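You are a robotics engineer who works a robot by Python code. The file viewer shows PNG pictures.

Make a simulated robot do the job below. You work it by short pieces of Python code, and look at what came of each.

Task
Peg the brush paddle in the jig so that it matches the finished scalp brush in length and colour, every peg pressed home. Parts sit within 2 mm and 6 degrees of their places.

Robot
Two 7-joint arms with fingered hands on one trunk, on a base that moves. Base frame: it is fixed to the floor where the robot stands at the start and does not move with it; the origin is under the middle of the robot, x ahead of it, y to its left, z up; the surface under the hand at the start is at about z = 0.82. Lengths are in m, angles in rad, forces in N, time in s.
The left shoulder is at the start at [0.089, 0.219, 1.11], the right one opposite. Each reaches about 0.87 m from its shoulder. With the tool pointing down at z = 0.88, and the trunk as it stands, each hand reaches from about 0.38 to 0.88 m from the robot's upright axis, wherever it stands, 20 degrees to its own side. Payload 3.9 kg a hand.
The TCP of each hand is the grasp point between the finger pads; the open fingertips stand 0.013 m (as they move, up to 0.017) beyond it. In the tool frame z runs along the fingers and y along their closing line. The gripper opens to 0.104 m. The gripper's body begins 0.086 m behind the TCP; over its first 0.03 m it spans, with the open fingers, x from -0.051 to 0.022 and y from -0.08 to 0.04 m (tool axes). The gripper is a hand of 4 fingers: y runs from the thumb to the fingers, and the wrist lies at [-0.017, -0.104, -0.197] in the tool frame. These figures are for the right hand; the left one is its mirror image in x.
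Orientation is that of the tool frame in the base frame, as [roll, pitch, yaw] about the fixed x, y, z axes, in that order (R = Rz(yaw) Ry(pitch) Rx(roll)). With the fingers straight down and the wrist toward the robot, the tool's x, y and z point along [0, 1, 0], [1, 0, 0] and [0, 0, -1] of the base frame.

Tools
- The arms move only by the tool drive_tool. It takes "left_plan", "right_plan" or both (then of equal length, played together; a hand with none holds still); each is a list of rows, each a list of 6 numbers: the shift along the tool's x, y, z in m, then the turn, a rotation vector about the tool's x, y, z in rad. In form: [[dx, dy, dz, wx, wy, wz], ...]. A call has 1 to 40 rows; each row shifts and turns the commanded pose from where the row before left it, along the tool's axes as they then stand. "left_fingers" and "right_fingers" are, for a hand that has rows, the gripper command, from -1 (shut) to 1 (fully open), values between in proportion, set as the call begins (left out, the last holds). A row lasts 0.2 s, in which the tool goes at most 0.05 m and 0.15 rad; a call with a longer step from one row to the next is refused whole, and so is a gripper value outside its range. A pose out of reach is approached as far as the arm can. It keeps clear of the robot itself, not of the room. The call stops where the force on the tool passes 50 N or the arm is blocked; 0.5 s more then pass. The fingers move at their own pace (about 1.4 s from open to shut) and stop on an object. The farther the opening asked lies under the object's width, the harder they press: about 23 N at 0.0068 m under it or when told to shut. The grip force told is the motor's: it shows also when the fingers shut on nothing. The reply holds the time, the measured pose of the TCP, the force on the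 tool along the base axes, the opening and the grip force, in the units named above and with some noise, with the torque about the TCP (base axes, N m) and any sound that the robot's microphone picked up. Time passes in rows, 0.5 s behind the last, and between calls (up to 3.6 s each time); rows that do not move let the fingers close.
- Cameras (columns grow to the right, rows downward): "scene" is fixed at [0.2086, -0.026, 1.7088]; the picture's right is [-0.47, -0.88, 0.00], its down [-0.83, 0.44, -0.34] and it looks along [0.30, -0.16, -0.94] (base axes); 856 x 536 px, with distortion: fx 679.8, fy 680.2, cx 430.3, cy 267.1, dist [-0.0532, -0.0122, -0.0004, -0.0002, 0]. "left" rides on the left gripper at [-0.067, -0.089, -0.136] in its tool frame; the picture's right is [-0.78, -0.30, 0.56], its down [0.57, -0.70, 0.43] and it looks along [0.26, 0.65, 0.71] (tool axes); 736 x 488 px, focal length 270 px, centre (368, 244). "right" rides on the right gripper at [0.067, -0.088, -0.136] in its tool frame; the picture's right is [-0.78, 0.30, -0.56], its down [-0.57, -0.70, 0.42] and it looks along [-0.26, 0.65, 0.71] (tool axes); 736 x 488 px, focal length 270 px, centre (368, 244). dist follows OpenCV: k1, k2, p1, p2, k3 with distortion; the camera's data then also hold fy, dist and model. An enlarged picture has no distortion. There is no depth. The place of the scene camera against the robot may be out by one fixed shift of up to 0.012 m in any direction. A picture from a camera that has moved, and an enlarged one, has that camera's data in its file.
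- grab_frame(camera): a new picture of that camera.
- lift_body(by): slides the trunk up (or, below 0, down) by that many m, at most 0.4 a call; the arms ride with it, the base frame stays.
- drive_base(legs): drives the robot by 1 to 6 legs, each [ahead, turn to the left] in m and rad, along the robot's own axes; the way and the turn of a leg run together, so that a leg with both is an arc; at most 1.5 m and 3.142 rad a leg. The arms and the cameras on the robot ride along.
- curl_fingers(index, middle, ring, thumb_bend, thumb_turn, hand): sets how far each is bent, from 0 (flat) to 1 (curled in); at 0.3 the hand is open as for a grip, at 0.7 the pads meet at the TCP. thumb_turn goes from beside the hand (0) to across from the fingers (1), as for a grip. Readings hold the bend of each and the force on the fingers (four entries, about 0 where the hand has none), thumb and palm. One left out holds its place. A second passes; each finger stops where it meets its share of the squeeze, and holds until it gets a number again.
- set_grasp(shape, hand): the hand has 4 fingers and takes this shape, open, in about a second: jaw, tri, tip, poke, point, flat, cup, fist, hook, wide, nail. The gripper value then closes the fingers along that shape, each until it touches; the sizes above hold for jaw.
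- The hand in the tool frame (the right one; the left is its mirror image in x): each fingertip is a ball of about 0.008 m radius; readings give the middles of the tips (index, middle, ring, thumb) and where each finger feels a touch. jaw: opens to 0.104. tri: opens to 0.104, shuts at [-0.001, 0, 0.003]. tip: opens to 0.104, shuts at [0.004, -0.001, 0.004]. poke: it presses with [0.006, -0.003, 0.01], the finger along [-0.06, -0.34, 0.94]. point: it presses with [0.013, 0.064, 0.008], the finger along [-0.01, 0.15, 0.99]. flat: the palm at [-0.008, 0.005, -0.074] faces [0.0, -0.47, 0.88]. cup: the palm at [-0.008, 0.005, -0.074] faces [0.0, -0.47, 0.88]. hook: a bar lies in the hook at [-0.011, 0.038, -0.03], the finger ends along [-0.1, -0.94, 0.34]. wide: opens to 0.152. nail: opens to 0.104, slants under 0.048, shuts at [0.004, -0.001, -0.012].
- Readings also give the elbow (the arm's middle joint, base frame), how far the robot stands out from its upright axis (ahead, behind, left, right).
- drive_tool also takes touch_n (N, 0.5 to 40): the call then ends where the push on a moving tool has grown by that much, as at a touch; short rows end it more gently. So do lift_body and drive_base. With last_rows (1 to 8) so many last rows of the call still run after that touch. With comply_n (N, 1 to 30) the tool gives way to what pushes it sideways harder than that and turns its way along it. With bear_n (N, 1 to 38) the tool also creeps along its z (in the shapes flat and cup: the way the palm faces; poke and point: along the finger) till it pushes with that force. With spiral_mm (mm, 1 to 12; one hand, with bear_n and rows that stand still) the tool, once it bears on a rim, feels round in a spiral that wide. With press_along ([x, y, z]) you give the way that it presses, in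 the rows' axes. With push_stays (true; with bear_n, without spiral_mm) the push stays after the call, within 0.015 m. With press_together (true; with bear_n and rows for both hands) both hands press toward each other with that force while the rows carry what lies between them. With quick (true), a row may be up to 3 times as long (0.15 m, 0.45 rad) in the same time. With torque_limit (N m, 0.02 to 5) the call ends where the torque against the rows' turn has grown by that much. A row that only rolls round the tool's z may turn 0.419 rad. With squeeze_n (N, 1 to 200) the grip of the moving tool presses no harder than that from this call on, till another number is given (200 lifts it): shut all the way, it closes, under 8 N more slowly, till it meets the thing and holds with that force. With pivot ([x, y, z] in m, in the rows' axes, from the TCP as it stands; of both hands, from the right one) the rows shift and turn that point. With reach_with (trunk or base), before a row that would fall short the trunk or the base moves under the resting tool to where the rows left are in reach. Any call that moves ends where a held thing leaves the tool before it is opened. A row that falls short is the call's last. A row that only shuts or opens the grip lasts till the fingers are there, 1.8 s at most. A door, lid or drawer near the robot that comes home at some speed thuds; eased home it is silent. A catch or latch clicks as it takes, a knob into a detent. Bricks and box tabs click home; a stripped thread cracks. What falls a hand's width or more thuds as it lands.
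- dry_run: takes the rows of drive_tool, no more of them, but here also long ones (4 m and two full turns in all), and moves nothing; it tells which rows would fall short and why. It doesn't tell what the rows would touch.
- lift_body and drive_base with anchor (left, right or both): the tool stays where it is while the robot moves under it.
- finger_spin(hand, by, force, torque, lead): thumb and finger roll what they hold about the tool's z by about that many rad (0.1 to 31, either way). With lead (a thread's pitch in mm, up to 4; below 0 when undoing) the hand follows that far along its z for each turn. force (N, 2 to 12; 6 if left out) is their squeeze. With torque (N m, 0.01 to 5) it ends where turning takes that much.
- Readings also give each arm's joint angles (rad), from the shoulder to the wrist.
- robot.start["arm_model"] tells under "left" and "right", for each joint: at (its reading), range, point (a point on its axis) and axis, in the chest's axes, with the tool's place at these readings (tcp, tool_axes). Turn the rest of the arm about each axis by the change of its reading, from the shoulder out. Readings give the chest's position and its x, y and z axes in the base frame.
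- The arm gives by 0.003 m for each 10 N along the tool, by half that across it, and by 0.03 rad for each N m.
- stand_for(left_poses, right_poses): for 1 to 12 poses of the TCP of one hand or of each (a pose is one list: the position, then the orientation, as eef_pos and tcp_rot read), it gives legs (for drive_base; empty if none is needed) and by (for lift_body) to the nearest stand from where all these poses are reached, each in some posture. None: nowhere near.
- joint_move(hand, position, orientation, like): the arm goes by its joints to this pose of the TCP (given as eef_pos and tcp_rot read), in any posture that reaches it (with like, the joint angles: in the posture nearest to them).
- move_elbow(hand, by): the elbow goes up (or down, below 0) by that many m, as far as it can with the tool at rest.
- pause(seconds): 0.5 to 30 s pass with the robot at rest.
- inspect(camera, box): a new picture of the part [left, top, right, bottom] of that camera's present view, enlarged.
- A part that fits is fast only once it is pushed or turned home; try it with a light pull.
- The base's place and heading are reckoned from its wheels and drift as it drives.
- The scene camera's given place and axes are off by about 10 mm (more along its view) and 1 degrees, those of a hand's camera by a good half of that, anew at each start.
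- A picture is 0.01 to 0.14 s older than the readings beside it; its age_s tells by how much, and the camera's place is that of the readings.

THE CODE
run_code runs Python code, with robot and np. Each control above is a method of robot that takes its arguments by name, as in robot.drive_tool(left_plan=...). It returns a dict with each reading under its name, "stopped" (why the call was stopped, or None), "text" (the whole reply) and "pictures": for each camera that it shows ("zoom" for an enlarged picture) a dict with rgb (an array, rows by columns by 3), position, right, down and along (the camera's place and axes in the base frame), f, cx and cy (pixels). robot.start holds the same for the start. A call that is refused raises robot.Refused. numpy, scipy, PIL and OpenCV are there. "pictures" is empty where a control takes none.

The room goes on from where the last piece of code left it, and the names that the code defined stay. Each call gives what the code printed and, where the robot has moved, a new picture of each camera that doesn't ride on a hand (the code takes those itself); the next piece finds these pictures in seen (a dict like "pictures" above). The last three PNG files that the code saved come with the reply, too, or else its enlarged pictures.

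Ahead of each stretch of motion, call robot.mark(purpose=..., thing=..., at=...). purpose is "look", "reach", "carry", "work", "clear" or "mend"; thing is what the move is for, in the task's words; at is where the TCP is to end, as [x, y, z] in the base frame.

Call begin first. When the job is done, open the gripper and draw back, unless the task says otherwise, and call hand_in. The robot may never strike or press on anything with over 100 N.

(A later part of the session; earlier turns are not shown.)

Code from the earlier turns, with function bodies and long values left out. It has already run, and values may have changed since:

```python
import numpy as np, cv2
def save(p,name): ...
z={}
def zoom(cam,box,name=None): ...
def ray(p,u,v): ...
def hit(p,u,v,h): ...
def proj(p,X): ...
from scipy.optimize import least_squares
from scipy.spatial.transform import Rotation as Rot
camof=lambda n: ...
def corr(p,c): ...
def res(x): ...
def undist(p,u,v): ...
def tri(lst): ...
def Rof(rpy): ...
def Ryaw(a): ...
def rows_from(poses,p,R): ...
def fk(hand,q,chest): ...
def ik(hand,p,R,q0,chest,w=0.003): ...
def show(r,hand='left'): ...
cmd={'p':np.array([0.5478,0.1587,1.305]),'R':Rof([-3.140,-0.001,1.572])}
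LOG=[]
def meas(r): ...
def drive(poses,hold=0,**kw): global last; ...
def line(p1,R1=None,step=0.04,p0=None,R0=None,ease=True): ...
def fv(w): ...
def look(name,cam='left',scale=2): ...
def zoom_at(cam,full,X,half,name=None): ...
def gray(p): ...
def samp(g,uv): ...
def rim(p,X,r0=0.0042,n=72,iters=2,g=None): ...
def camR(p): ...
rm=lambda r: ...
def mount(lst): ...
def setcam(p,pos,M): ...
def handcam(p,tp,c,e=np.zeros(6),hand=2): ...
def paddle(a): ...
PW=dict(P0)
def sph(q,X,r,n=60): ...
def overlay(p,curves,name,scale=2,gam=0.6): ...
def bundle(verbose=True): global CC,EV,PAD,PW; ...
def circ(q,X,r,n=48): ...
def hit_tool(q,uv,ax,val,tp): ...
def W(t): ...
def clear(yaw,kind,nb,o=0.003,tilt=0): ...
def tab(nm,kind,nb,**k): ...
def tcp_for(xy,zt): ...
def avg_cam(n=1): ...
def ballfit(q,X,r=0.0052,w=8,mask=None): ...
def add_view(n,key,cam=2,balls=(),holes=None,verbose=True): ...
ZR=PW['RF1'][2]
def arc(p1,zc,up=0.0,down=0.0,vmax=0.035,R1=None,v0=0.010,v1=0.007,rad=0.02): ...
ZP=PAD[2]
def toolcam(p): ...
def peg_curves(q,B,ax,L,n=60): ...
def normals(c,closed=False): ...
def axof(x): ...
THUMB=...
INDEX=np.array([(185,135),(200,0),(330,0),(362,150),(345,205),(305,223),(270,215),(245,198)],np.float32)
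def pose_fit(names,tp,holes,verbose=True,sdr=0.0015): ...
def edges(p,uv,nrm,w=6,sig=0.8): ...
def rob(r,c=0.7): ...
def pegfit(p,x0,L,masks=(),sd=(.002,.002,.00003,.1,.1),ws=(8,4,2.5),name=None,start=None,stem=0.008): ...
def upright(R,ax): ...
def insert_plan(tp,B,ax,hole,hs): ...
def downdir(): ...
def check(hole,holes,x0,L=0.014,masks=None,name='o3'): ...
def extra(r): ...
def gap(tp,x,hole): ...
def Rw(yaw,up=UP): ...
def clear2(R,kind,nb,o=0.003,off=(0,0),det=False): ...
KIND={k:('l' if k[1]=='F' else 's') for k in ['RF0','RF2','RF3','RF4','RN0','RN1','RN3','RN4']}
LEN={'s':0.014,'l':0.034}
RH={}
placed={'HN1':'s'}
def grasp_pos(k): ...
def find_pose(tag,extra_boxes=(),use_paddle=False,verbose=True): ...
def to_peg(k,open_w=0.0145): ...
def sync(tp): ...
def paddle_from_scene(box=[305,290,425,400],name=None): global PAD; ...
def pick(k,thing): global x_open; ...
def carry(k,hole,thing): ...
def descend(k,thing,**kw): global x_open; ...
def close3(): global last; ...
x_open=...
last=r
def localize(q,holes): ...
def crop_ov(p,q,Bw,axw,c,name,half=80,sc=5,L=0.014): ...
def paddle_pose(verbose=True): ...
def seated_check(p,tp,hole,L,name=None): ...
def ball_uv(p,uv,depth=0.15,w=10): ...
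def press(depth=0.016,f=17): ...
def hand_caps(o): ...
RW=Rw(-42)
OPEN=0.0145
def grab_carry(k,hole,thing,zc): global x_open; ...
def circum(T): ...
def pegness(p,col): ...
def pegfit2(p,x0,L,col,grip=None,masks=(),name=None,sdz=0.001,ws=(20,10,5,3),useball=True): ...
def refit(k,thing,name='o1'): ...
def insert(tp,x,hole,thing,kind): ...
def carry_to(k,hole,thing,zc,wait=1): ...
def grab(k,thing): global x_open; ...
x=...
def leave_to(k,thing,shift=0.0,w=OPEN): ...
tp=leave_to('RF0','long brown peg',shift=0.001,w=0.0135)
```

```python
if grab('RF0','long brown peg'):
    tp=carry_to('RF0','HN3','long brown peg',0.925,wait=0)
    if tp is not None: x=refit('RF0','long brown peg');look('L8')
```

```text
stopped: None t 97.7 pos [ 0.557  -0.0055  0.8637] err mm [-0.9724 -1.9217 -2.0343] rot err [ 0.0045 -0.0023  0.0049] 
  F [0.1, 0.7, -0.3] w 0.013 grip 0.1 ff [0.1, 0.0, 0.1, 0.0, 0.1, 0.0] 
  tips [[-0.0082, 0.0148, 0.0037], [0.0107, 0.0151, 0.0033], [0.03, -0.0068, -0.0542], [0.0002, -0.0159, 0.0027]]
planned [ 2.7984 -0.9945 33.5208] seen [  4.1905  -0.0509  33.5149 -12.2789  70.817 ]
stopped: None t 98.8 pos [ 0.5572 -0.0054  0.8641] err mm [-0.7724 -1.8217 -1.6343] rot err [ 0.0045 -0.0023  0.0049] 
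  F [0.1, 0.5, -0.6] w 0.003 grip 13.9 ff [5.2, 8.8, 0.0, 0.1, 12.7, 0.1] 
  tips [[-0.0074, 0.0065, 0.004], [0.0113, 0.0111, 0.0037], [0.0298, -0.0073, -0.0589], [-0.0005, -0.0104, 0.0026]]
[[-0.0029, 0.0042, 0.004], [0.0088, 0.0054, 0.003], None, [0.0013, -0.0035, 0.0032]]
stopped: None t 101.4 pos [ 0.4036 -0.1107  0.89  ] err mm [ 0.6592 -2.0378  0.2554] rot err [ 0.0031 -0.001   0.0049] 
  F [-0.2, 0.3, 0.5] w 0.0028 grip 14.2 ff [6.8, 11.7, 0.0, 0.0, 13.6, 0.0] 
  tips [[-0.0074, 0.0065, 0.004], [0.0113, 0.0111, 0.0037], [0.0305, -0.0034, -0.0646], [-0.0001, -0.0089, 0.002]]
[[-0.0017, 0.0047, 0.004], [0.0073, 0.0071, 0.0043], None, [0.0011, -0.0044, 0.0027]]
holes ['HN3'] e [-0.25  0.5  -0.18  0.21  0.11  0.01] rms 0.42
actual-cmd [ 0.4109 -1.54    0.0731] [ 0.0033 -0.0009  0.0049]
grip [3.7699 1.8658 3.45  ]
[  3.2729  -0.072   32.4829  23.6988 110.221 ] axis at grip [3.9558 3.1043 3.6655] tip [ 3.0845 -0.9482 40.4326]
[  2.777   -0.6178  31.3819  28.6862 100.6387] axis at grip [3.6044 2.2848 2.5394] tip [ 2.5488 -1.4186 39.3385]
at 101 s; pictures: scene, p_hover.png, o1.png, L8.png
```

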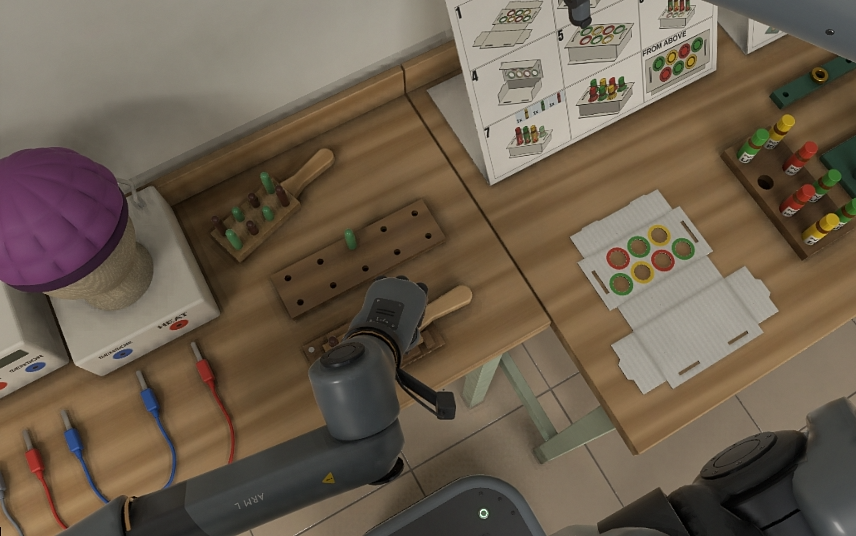

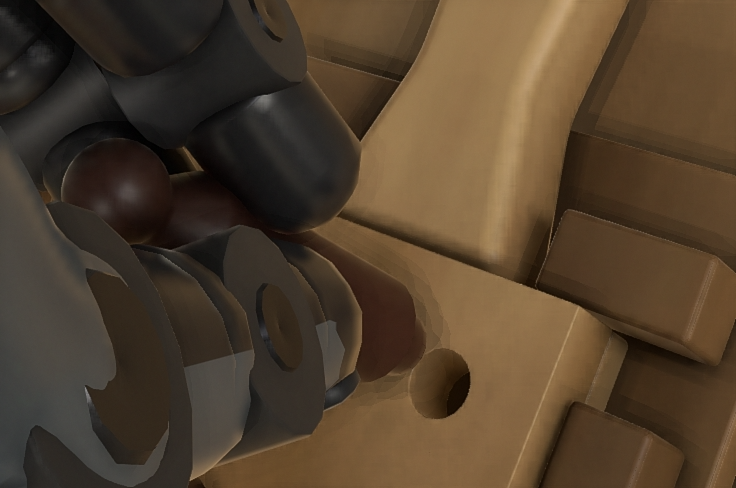

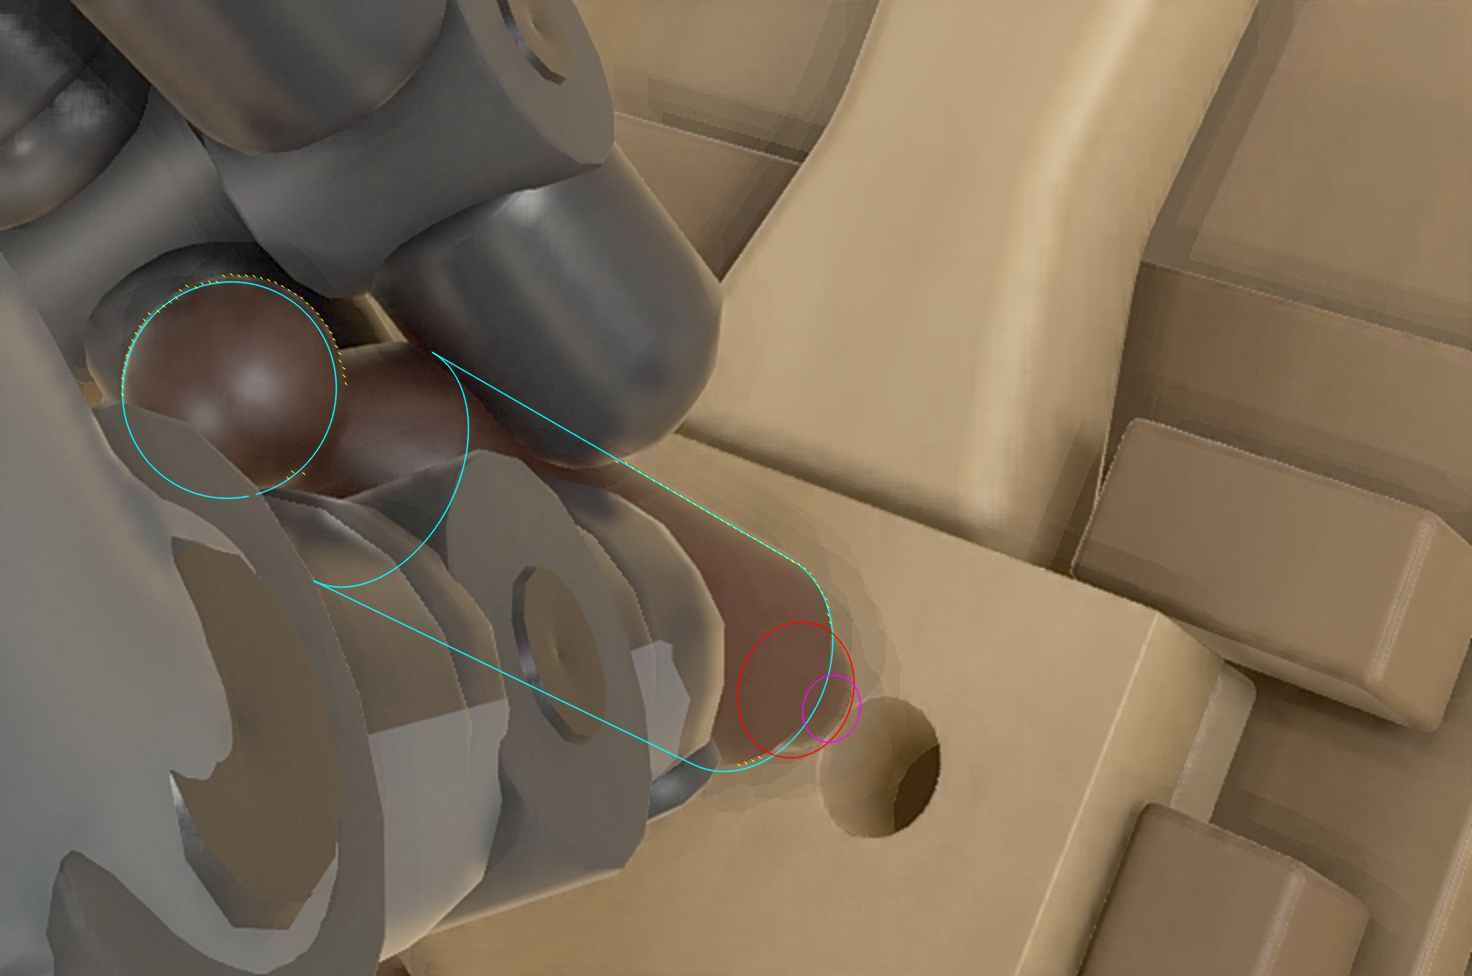

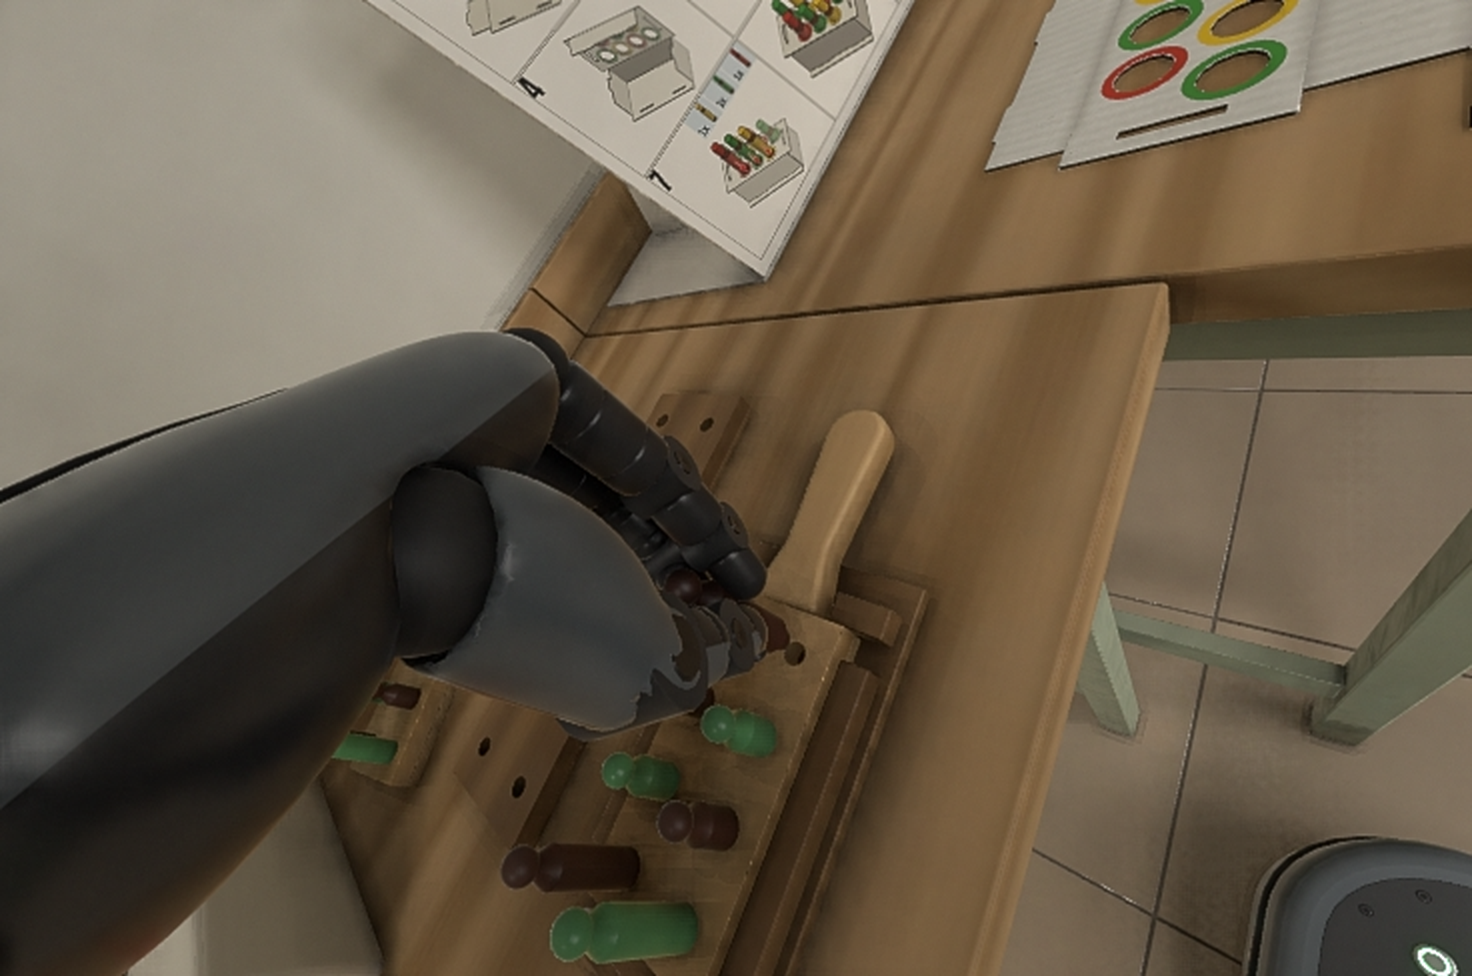

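```python
r=insert(tp,x,'HN3','long brown peg','l')
```

```text
stopped: stopped in row 10 (left hand): the force on the tool changed by as much as was asked; the commanded pose now lies on the row's line, as far along as the tool got t 104.1 pos [ 0.3999 -0.1111  0.8719] err mm [0. 0. 0.] rot err [0. 0. 0.] 
  F [0.3, 0.5, 2.3] w 0.0027 grip 20.3 ff [10.5, 16.8, 0.0, 0.0, 19.0, 0.0] 
  tips [[-0.0073, 0.0048, 0.0036], [0.0113, 0.0111, 0.0037], [0.0305, -0.0034, -0.0646], [-0.0001, -0.0089, 0.002]]
HEARD snap [[-0.0028, 0.0038, 0.0034], [0.008, 0.0072, 0.0025], None, [0.0018, -0.0032, 0.0032]]
holes [] e [0. 0. 0. 0. 0. 0.] rms 0.0
actual-cmd [0. 0. 0.] hole in tool [ 5.1699 -1.364  30.8919]
tilt [ 0.0698 -0.0294]
gap mm -0.33, miss 2.13
at 104 s; pictures: scene, p_in.png, o1.png
```

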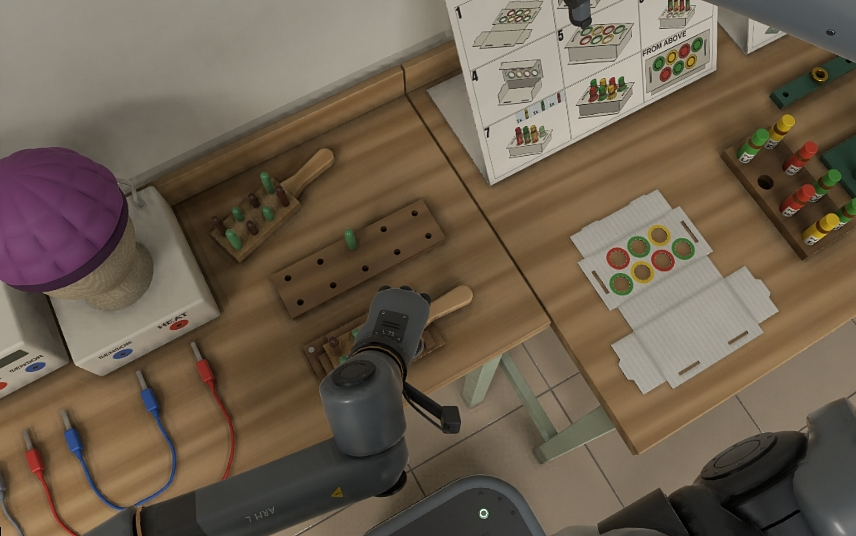

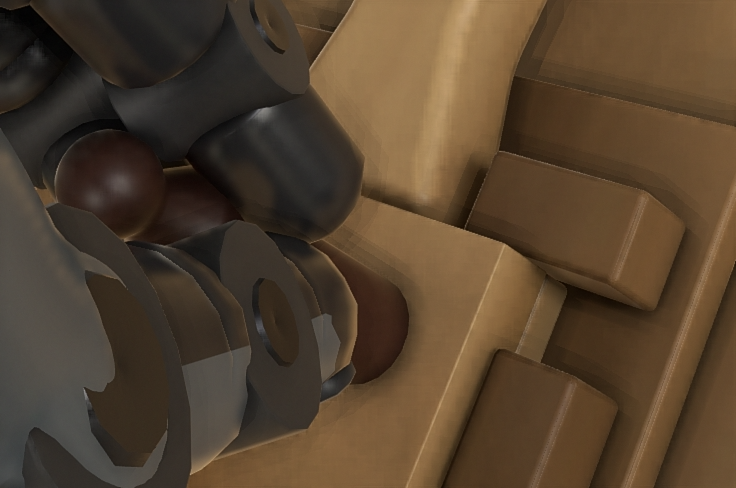

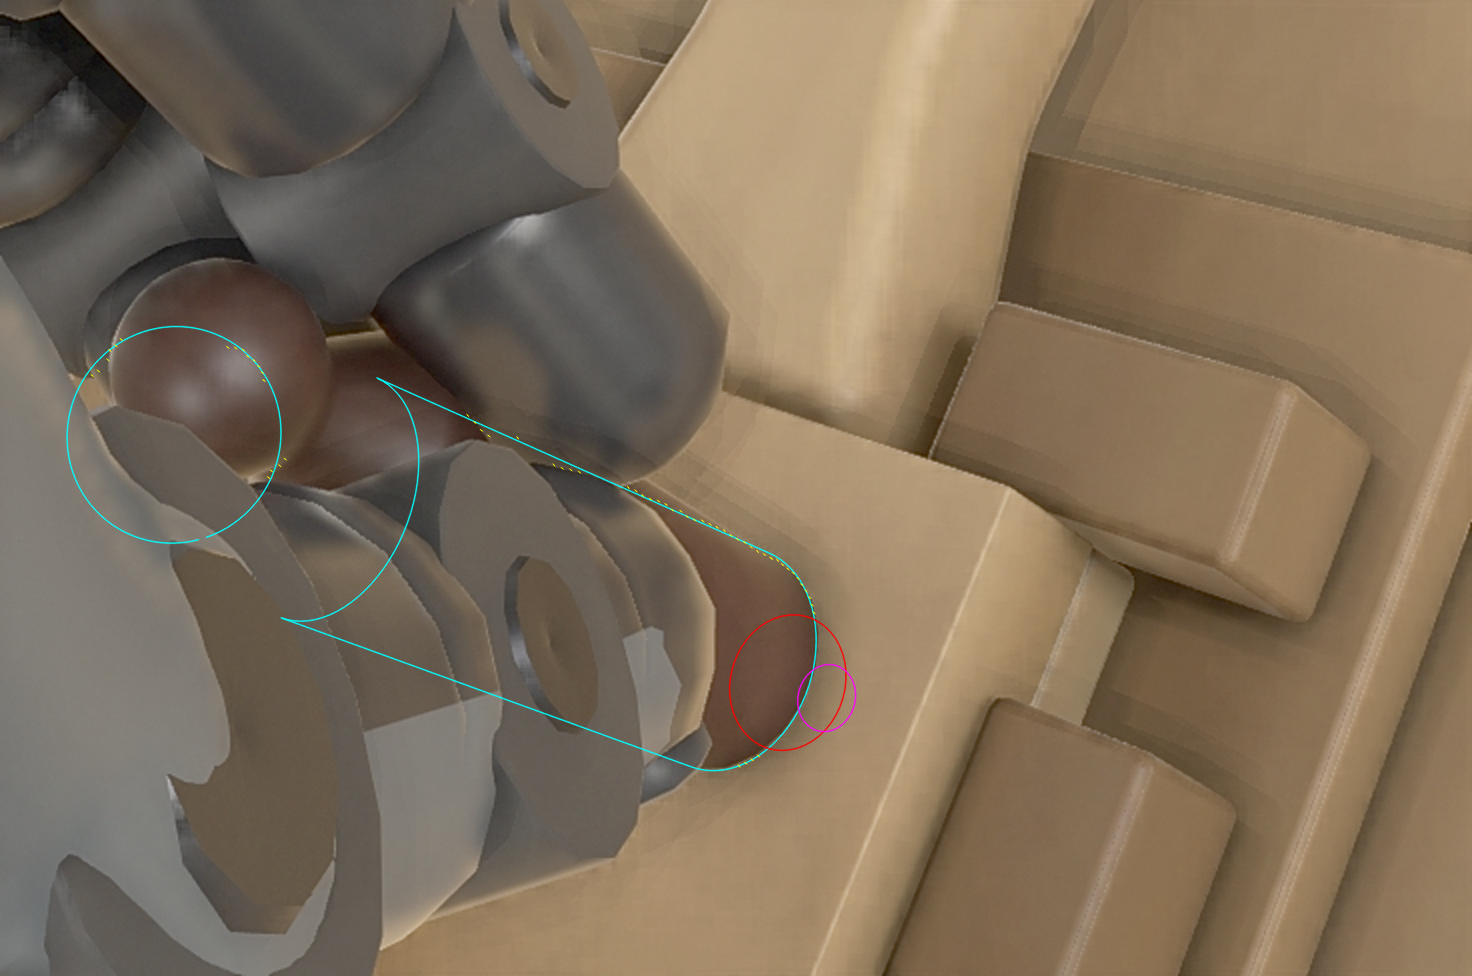

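```python
tp=leave_to('RF2','long green peg',w=0.017)
if tp is not None:
    paddle_from_scene(name='s_pad')
    if grab('RF2','long green peg'):
        tp=carry_to('RF2','HF3','long green peg',0.912,wait=0)
        if tp is not None: x=refit('RF2','long green peg');look('L8')
```

```text
stopped: None t 106.4 pos [ 0.5586 -0.1008  0.8977] err mm [ 0.5676  2.7783 -0.4767] rot err [0.0031 0.011  0.0007] 
  F [0.0, 0.6, 0.0] w 0.0184 grip 0.1 ff [0.1, 0.0, 0.0, 0.0, 0.0, 0.1] 
  tips [[-0.0076, 0.0159, 0.0045], [0.0112, 0.0173, 0.0036], [0.0301, -0.0063, -0.0536], [0.0, -0.0172, 0.0021]]
used ['RF1', 'RF3', 'RF4', 'RN1', 'RN2', 'RN3', 'RN4'] e [ 0.   -0.65 -1.05  0.8  -0.14 -2.65] rms 0.72
actual-cmd [ 0.5723  2.1247 -1.5306] [ 0.0039  0.0109 -0.0019]
stopped: None t 108.1 pos [ 0.5593 -0.1028  0.8651] err mm [ 1.2676  0.7783 -0.6343] rot err [-0.0014  0.003  -0.0011] 
  F [1.0, -0.6, -0.6] w 0.0184 grip 0.2 ff [0.1, 0.0, 0.0, 0.0, 0.0, 0.0] 
  tips [[-0.0076, 0.0159, 0.0045], [0.0112, 0.0173, 0.0036], [0.0301, -0.0063, -0.0536], [0.0, -0.0172, 0.0021]]
planned [ 2.7984 -0.9945 33.5208] seen [  1.7907  -0.8576  33.5188 -22.7199  64.5403]
stopped: None t 109.8 pos [ 0.5588 -0.1028  0.8649] err mm [ 0.7676  0.7783 -0.8343] rot err [-0.0014  0.003  -0.0011] 
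  F [-0.3, -0.5, 0.3] w 0.0031 grip 13.9 ff [7.3, 7.0, 0.1, 0.0, 13.0, 0.1] 
  tips [[-0.0077, 0.009, 0.0042], [0.0109, 0.0082, 0.0037], [0.0305, -0.0065, -0.0624], [0.0002, -0.0109, 0.0031]]
[[-0.0029, 0.0065, 0.0031], [0.0069, 0.0062, 0.005], None, [0.0001, -0.004, 0.0029]]
stopped: None t 111.8 pos [ 0.4329 -0.109   0.888 ] err mm [-0.0286 -0.4295 -1.7446] rot err [-0.0012 -0.0012 -0.    ] 
  F [0.2, -0.8, 1.3] w 0.0031 grip 14.0 ff [8.1, 8.5, 0.0, 0.0, 13.8, 0.0] 
  tips [[-0.0077, 0.009, 0.0042], [0.0109, 0.0082, 0.0037], [0.0301, -0.004, -0.0646], [-0.0002, -0.0097, 0.0025]]
[[-0.0033, 0.007, 0.0038], [0.0062, 0.0061, 0.0045], None, [0.0001, -0.0037, 0.0032]]
holes [] e [0. 0. 0. 0. 0. 0.] rms 0.0
actual-cmd [-0.0286 -0.4295 -1.7446] [-0.0012 -0.0012 -0.    ]
grip [1.1859 2.1275 3.65  ]
[  1.8793   0.4218  32.1933 -18.9034  81.1269] axis at grip [1.333  2.7664 3.2934] tip [ 2.03   -0.225  40.1657]
[  1.6496   0.1554  31.6753 -19.7931  75.7019] axis at grip [1.0773 2.3441 2.7637] tip [ 1.8074 -0.4483 39.6509]
at 112 s; pictures: scene, p_hover.png, o1.png, L8.png
```

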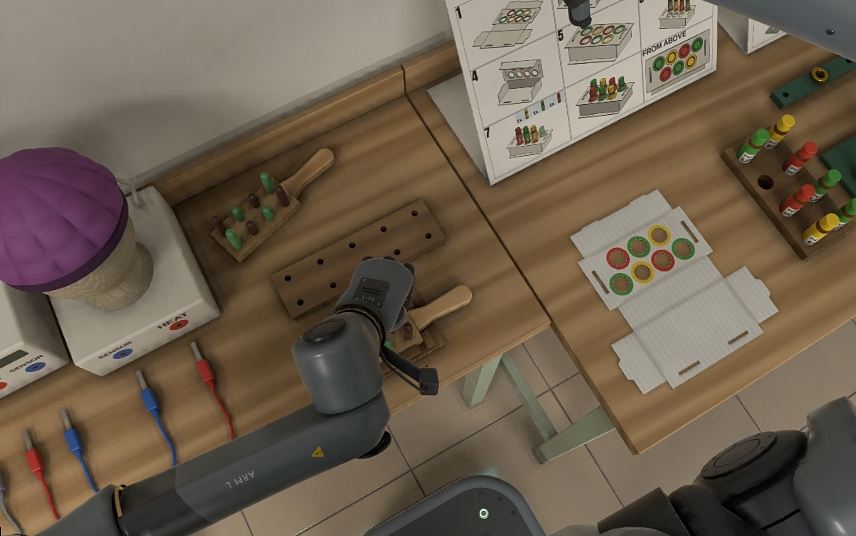

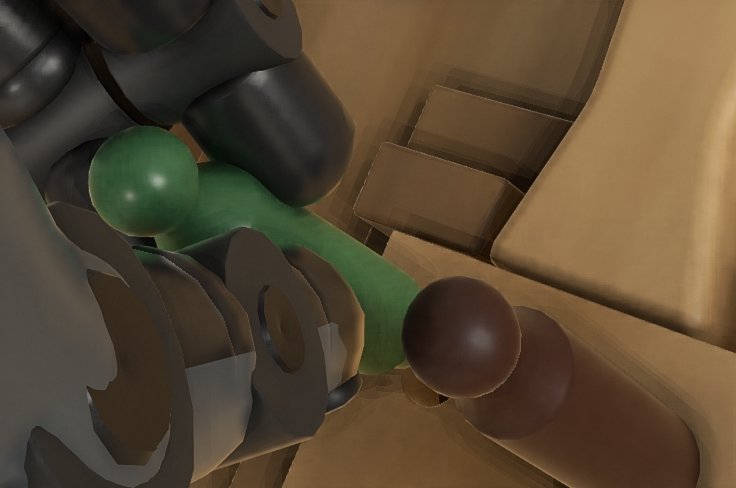

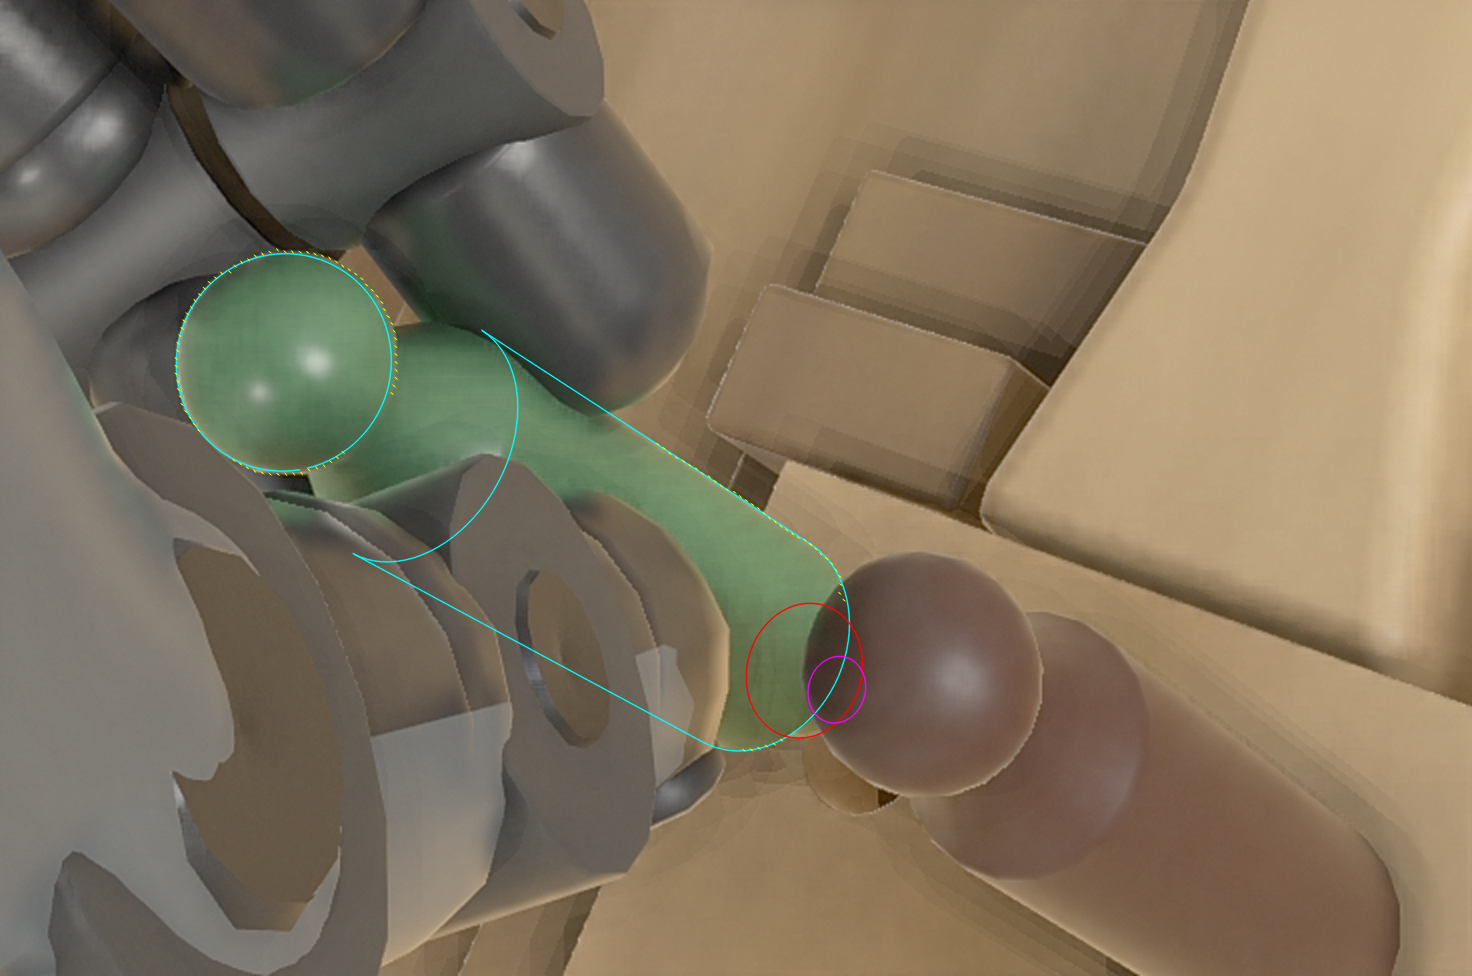

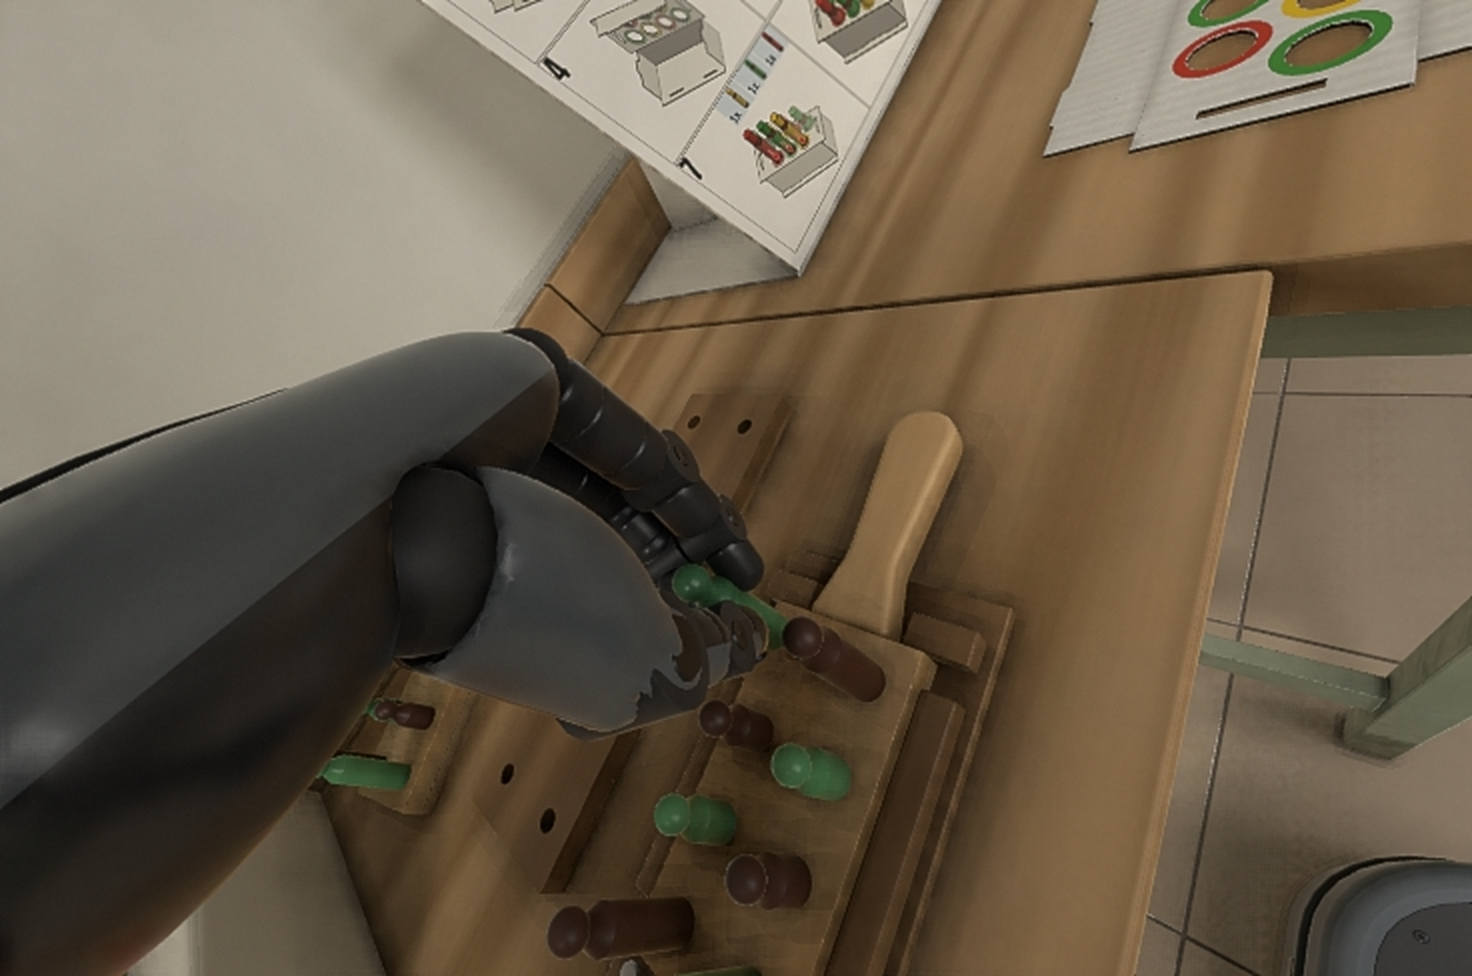

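```python
def pose_from_pegs(holes,tp0,rimpts=None,rimhole=None,rimpic=None):
    full=handcam(z['L4'],tp0,CC[2]);ob=[]
    for h in holes:
        L=LEN[placed[h]];p=zoom_at('left',full,PW[h]+[0,0,L*0.6],42)
        Bt=tp0[1].T@(PW[h]+[0,0,0.0004]-tp0[0]);a=tp0[1][2]/-tp0[1][2][2]
        xx=pegfit(p,np.r_[Bt,a[:2]],L,[],ws=(14,8,4,2.5));ob.append((p,h,proj(toolcam(p),xx[:3])));print(h,((xx[:3]-Bt)*1e3).round(2),(xx[3:]-a[:2]).round(3))
    def res(e):
        r=[rob((proj(handcam(p,tp0,CC[2],e),PW[h]+[0,0,0.0004])-uv)/1.0,1.5) for p,h,uv in ob]+[e/([.001,.001,.0007]+[.0015]*3)]
        if rimpts is not None:
            q=handcam(rimpic,tp0,CC[2],e);r.append(np.array([(np.linalg.norm(hit(q,*uv,ZP)-PW[rimhole])-0.00425)/0.00015 for uv in rimpts]))
        return np.concatenate(r)
    s=least_squares(res,np.zeros(6),x_scale=.001);e=s.x;print('e',(e*1e3).round(2),'res',s.fun.round(1))
    return tp0[0]+e[:3],Rot.from_rotvec(e[3:]).as_matrix()@tp0[1]
tp=pose_from_pegs(['HN3','HN2','HF2','HF1','HN1'],meas(last),np.array([(803,752),(808,780),(830,803),(860,813),(893,803)])/2,'HF3',z['p_hover'])
q=handcam(z['p_hover'],tp,CC[2]);overlay(z['p_hover'],[(circ(q,PW['HF3'],0.00425),(255,0,0))],'o1')
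print('hole in tool',tp[1].T@(PW['HF3']-tp[0])*1e3)
```

```text
HN3 [0.22 0.16 0.  ] [-0.031  0.002]
HN2 [ 0.28  0.28 -0.  ] [-0.015 -0.011]
HF2 [0.13 0.3  0.  ] [-0.02  -0.015]
HF1 [ 0.04  0.58 -0.  ] [-0.025  0.015]
HN1 [0.25 0.49 0.  ] [-0.029  0.013]
e [-0.65  0.04  0.67 -0.66  0.04  1.79] res [-0.7  0.   0.2 -0.5  0.2  0.3  0.3  1.5  0.6  0.3 -0.7  0.   1.  -0.4  0.   1.2  0.   0.3 -0.7  0.3  1.5]
hole in tool [ 3.8479 -1.8198 47.4057]
at 112 s; pictures: o1.png
```

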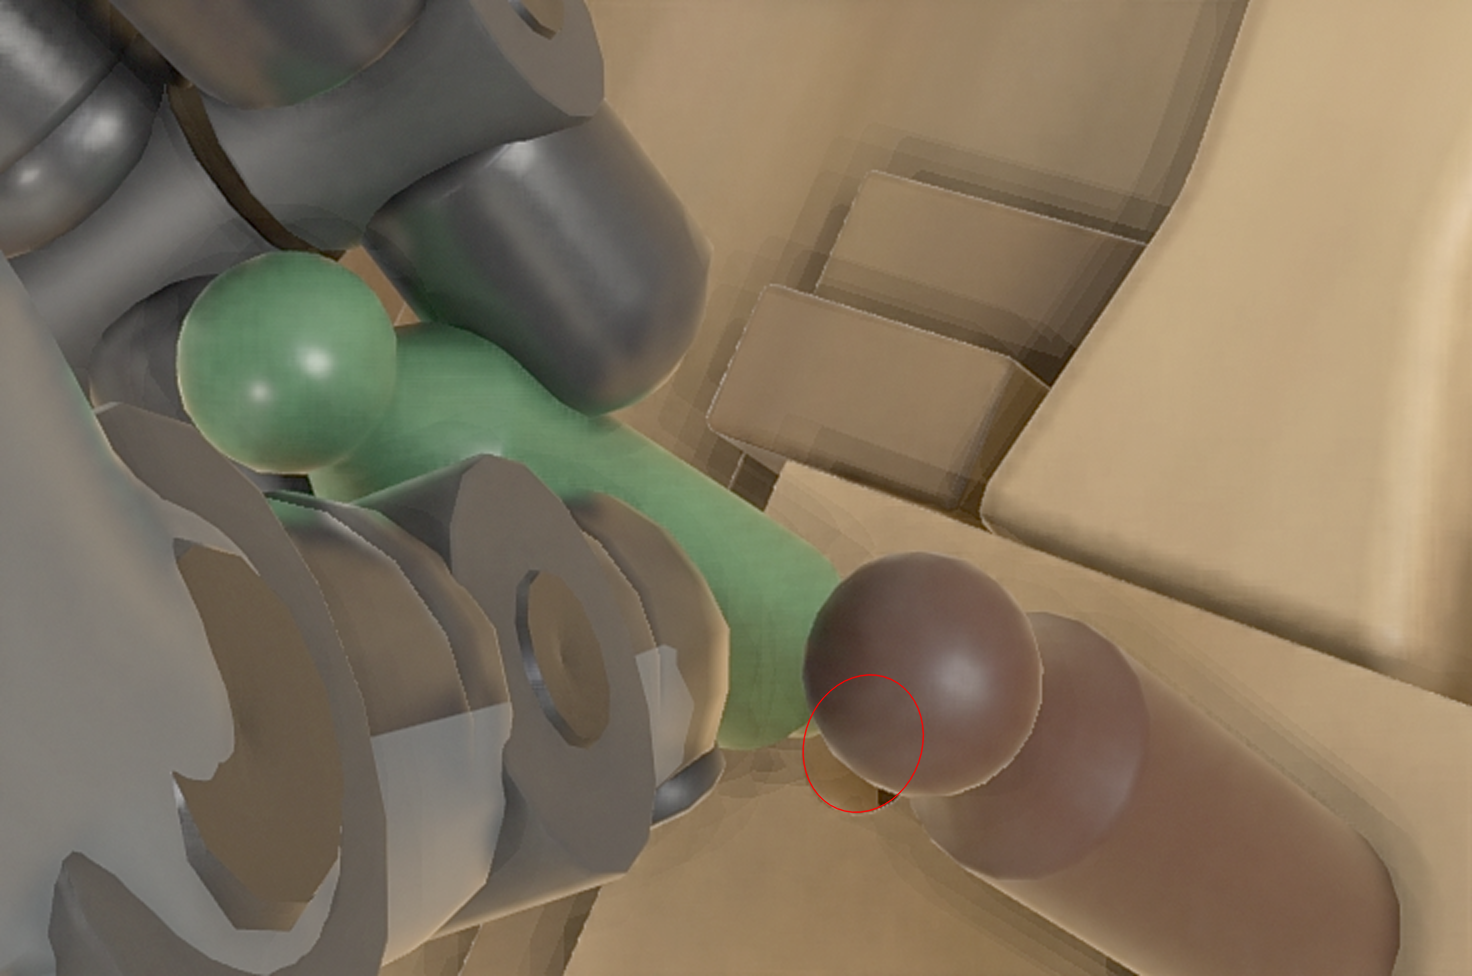

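```python
sync(tp)
x=np.array([0.00175,0.00028,0.0319,-0.0195,0.078])
r=insert(tp,x,'HF3','long green peg','l')
```

```text
stopped: stopped in row 10 (left hand): the force on the tool changed by as much as was asked; the commanded pose now lies on the row's line, as far along as the tool got t 114.5 pos [ 0.4326 -0.1063  0.8741] err mm [0. 0. 0.] rot err [0. 0. 0.] 
  F [0.6, -1.7, 2.0] w 0.0037 grip 20.1 ff [11.5, 12.2, 0.1, 0.0, 18.0, 0.0] 
  tips [[-0.0077, 0.009, 0.0042], [0.0109, 0.008, 0.0033], [0.0301, -0.004, -0.0646], [0.0002, -0.0091, 0.0013]]
HEARD snap [[-0.0035, 0.0066, 0.0037], [0.0063, 0.0066, 0.005], None, [-0.0001, -0.0027, 0.0036]]
holes [] e [0. 0. 0. 0. 0. 0.] rms 0.0
actual-cmd [0. 0. 0.] hole in tool [ 1.3309  0.2216 33.039 ]
tilt [0.0144 0.0205]
gap mm 1.58, miss 0.01
at 115 s; pictures: scene, p_in.png, o1.png
```

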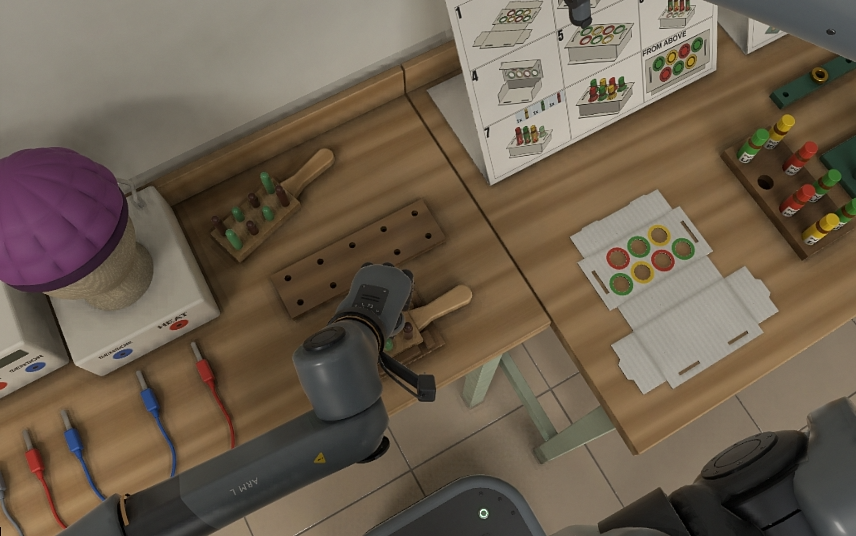

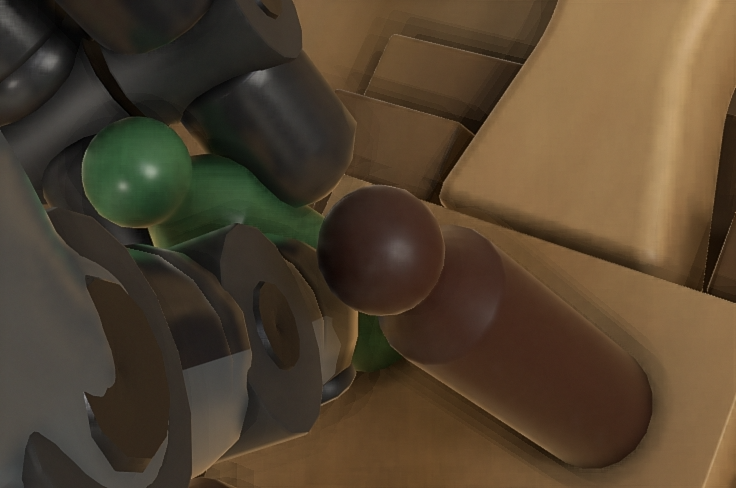

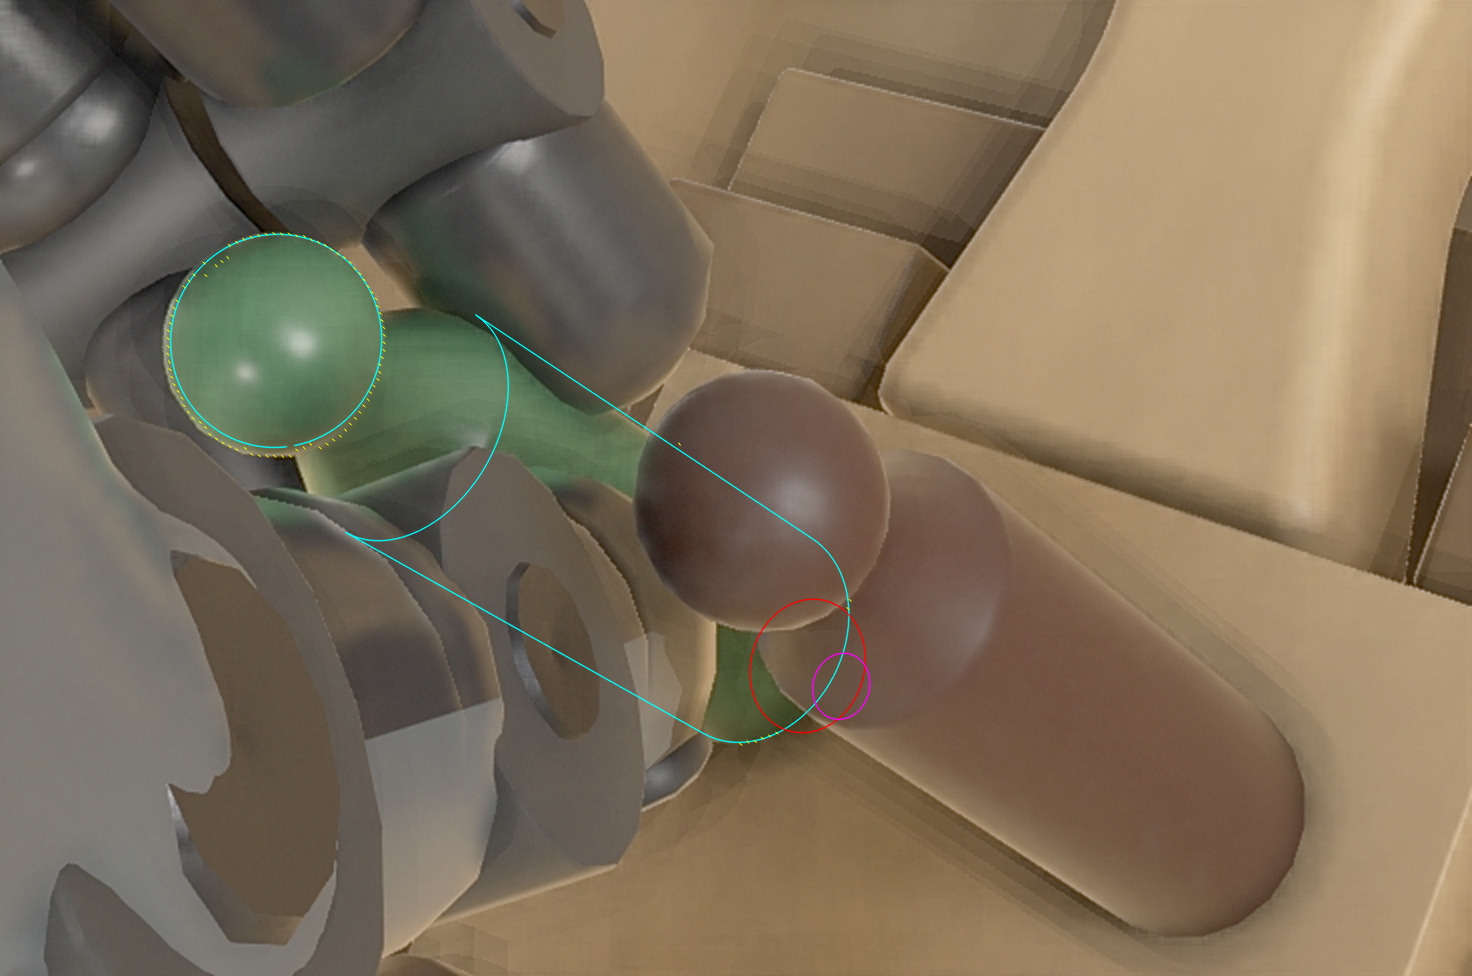

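```python
robot.mark(purpose='clear',thing='brush paddle',at=[0.46,0.06,1.01])
p0=cmd['p'].copy()
ps=[(p0+[0,0,0.001],cmd['R'])]+[(p0+[0,0,h],cmd['R']) for h in (0.010,0.025,0.042,0.055)]
r=drive(ps,left_fingers=fv(0.0145))
if not r['stopped']:
    r=drive(line([0.46,0.06,1.01],Ryaw(np.radians(-42)),step=0.045),left_fingers=1,squeeze_n=200)
zoom('scene',[295,275,485,415],'fin_s');zoom('scene',[195,135,345,275],'fin_ref');look('fin_l')
print([ (q['clock'],q.get('heard')) for q in LOG if q.get('heard')])
```

```text
stopped: None t 116.0 pos [ 0.4327 -0.1067  0.9264] err mm [ 0.1 -0.4 -1.7] rot err [0.0096 0.0062 0.0048] 
  F [-0.5, 0.3, -0.7] w 0.0138 grip 0.1 ff [0.0, 0.1, 0.0, 0.0, 0.0, 0.1] 
  tips [[-0.0077, 0.0161, 0.0035], [0.0111, 0.0154, 0.0037], [0.0308, -0.0071, -0.0563], [-0.0003, -0.0163, 0.0034]]
stopped: None t 117.9 pos [0.4598 0.0604 1.0106] err mm [-0.2  0.4  0.6] rot err [0.0121 0.0061 0.0073] 
  F [0.5, -0.5, -0.3] w 0.1031 grip 0.1 ff [0.1, 0.0, 0.1, 0.0, 0.1, 0.0] 
  tips [[-0.0114, 0.0571, 0.0028], [0.0112, 0.0598, 0.004], [0.0293, -0.0068, -0.055], [0.0, -0.0598, 0.0008]]
[(17.4, 'snap'), (48.6, 'snap'), (60.1, 'snap'), (71.8, 'snap'), (83.0, 'snap'), (93.6, 'snap'), (104.1, 'snap'), (114.5, 'snap')]
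at 118 s; pictures: scene, fin_s.png, fin_ref.png, fin_l.png
```

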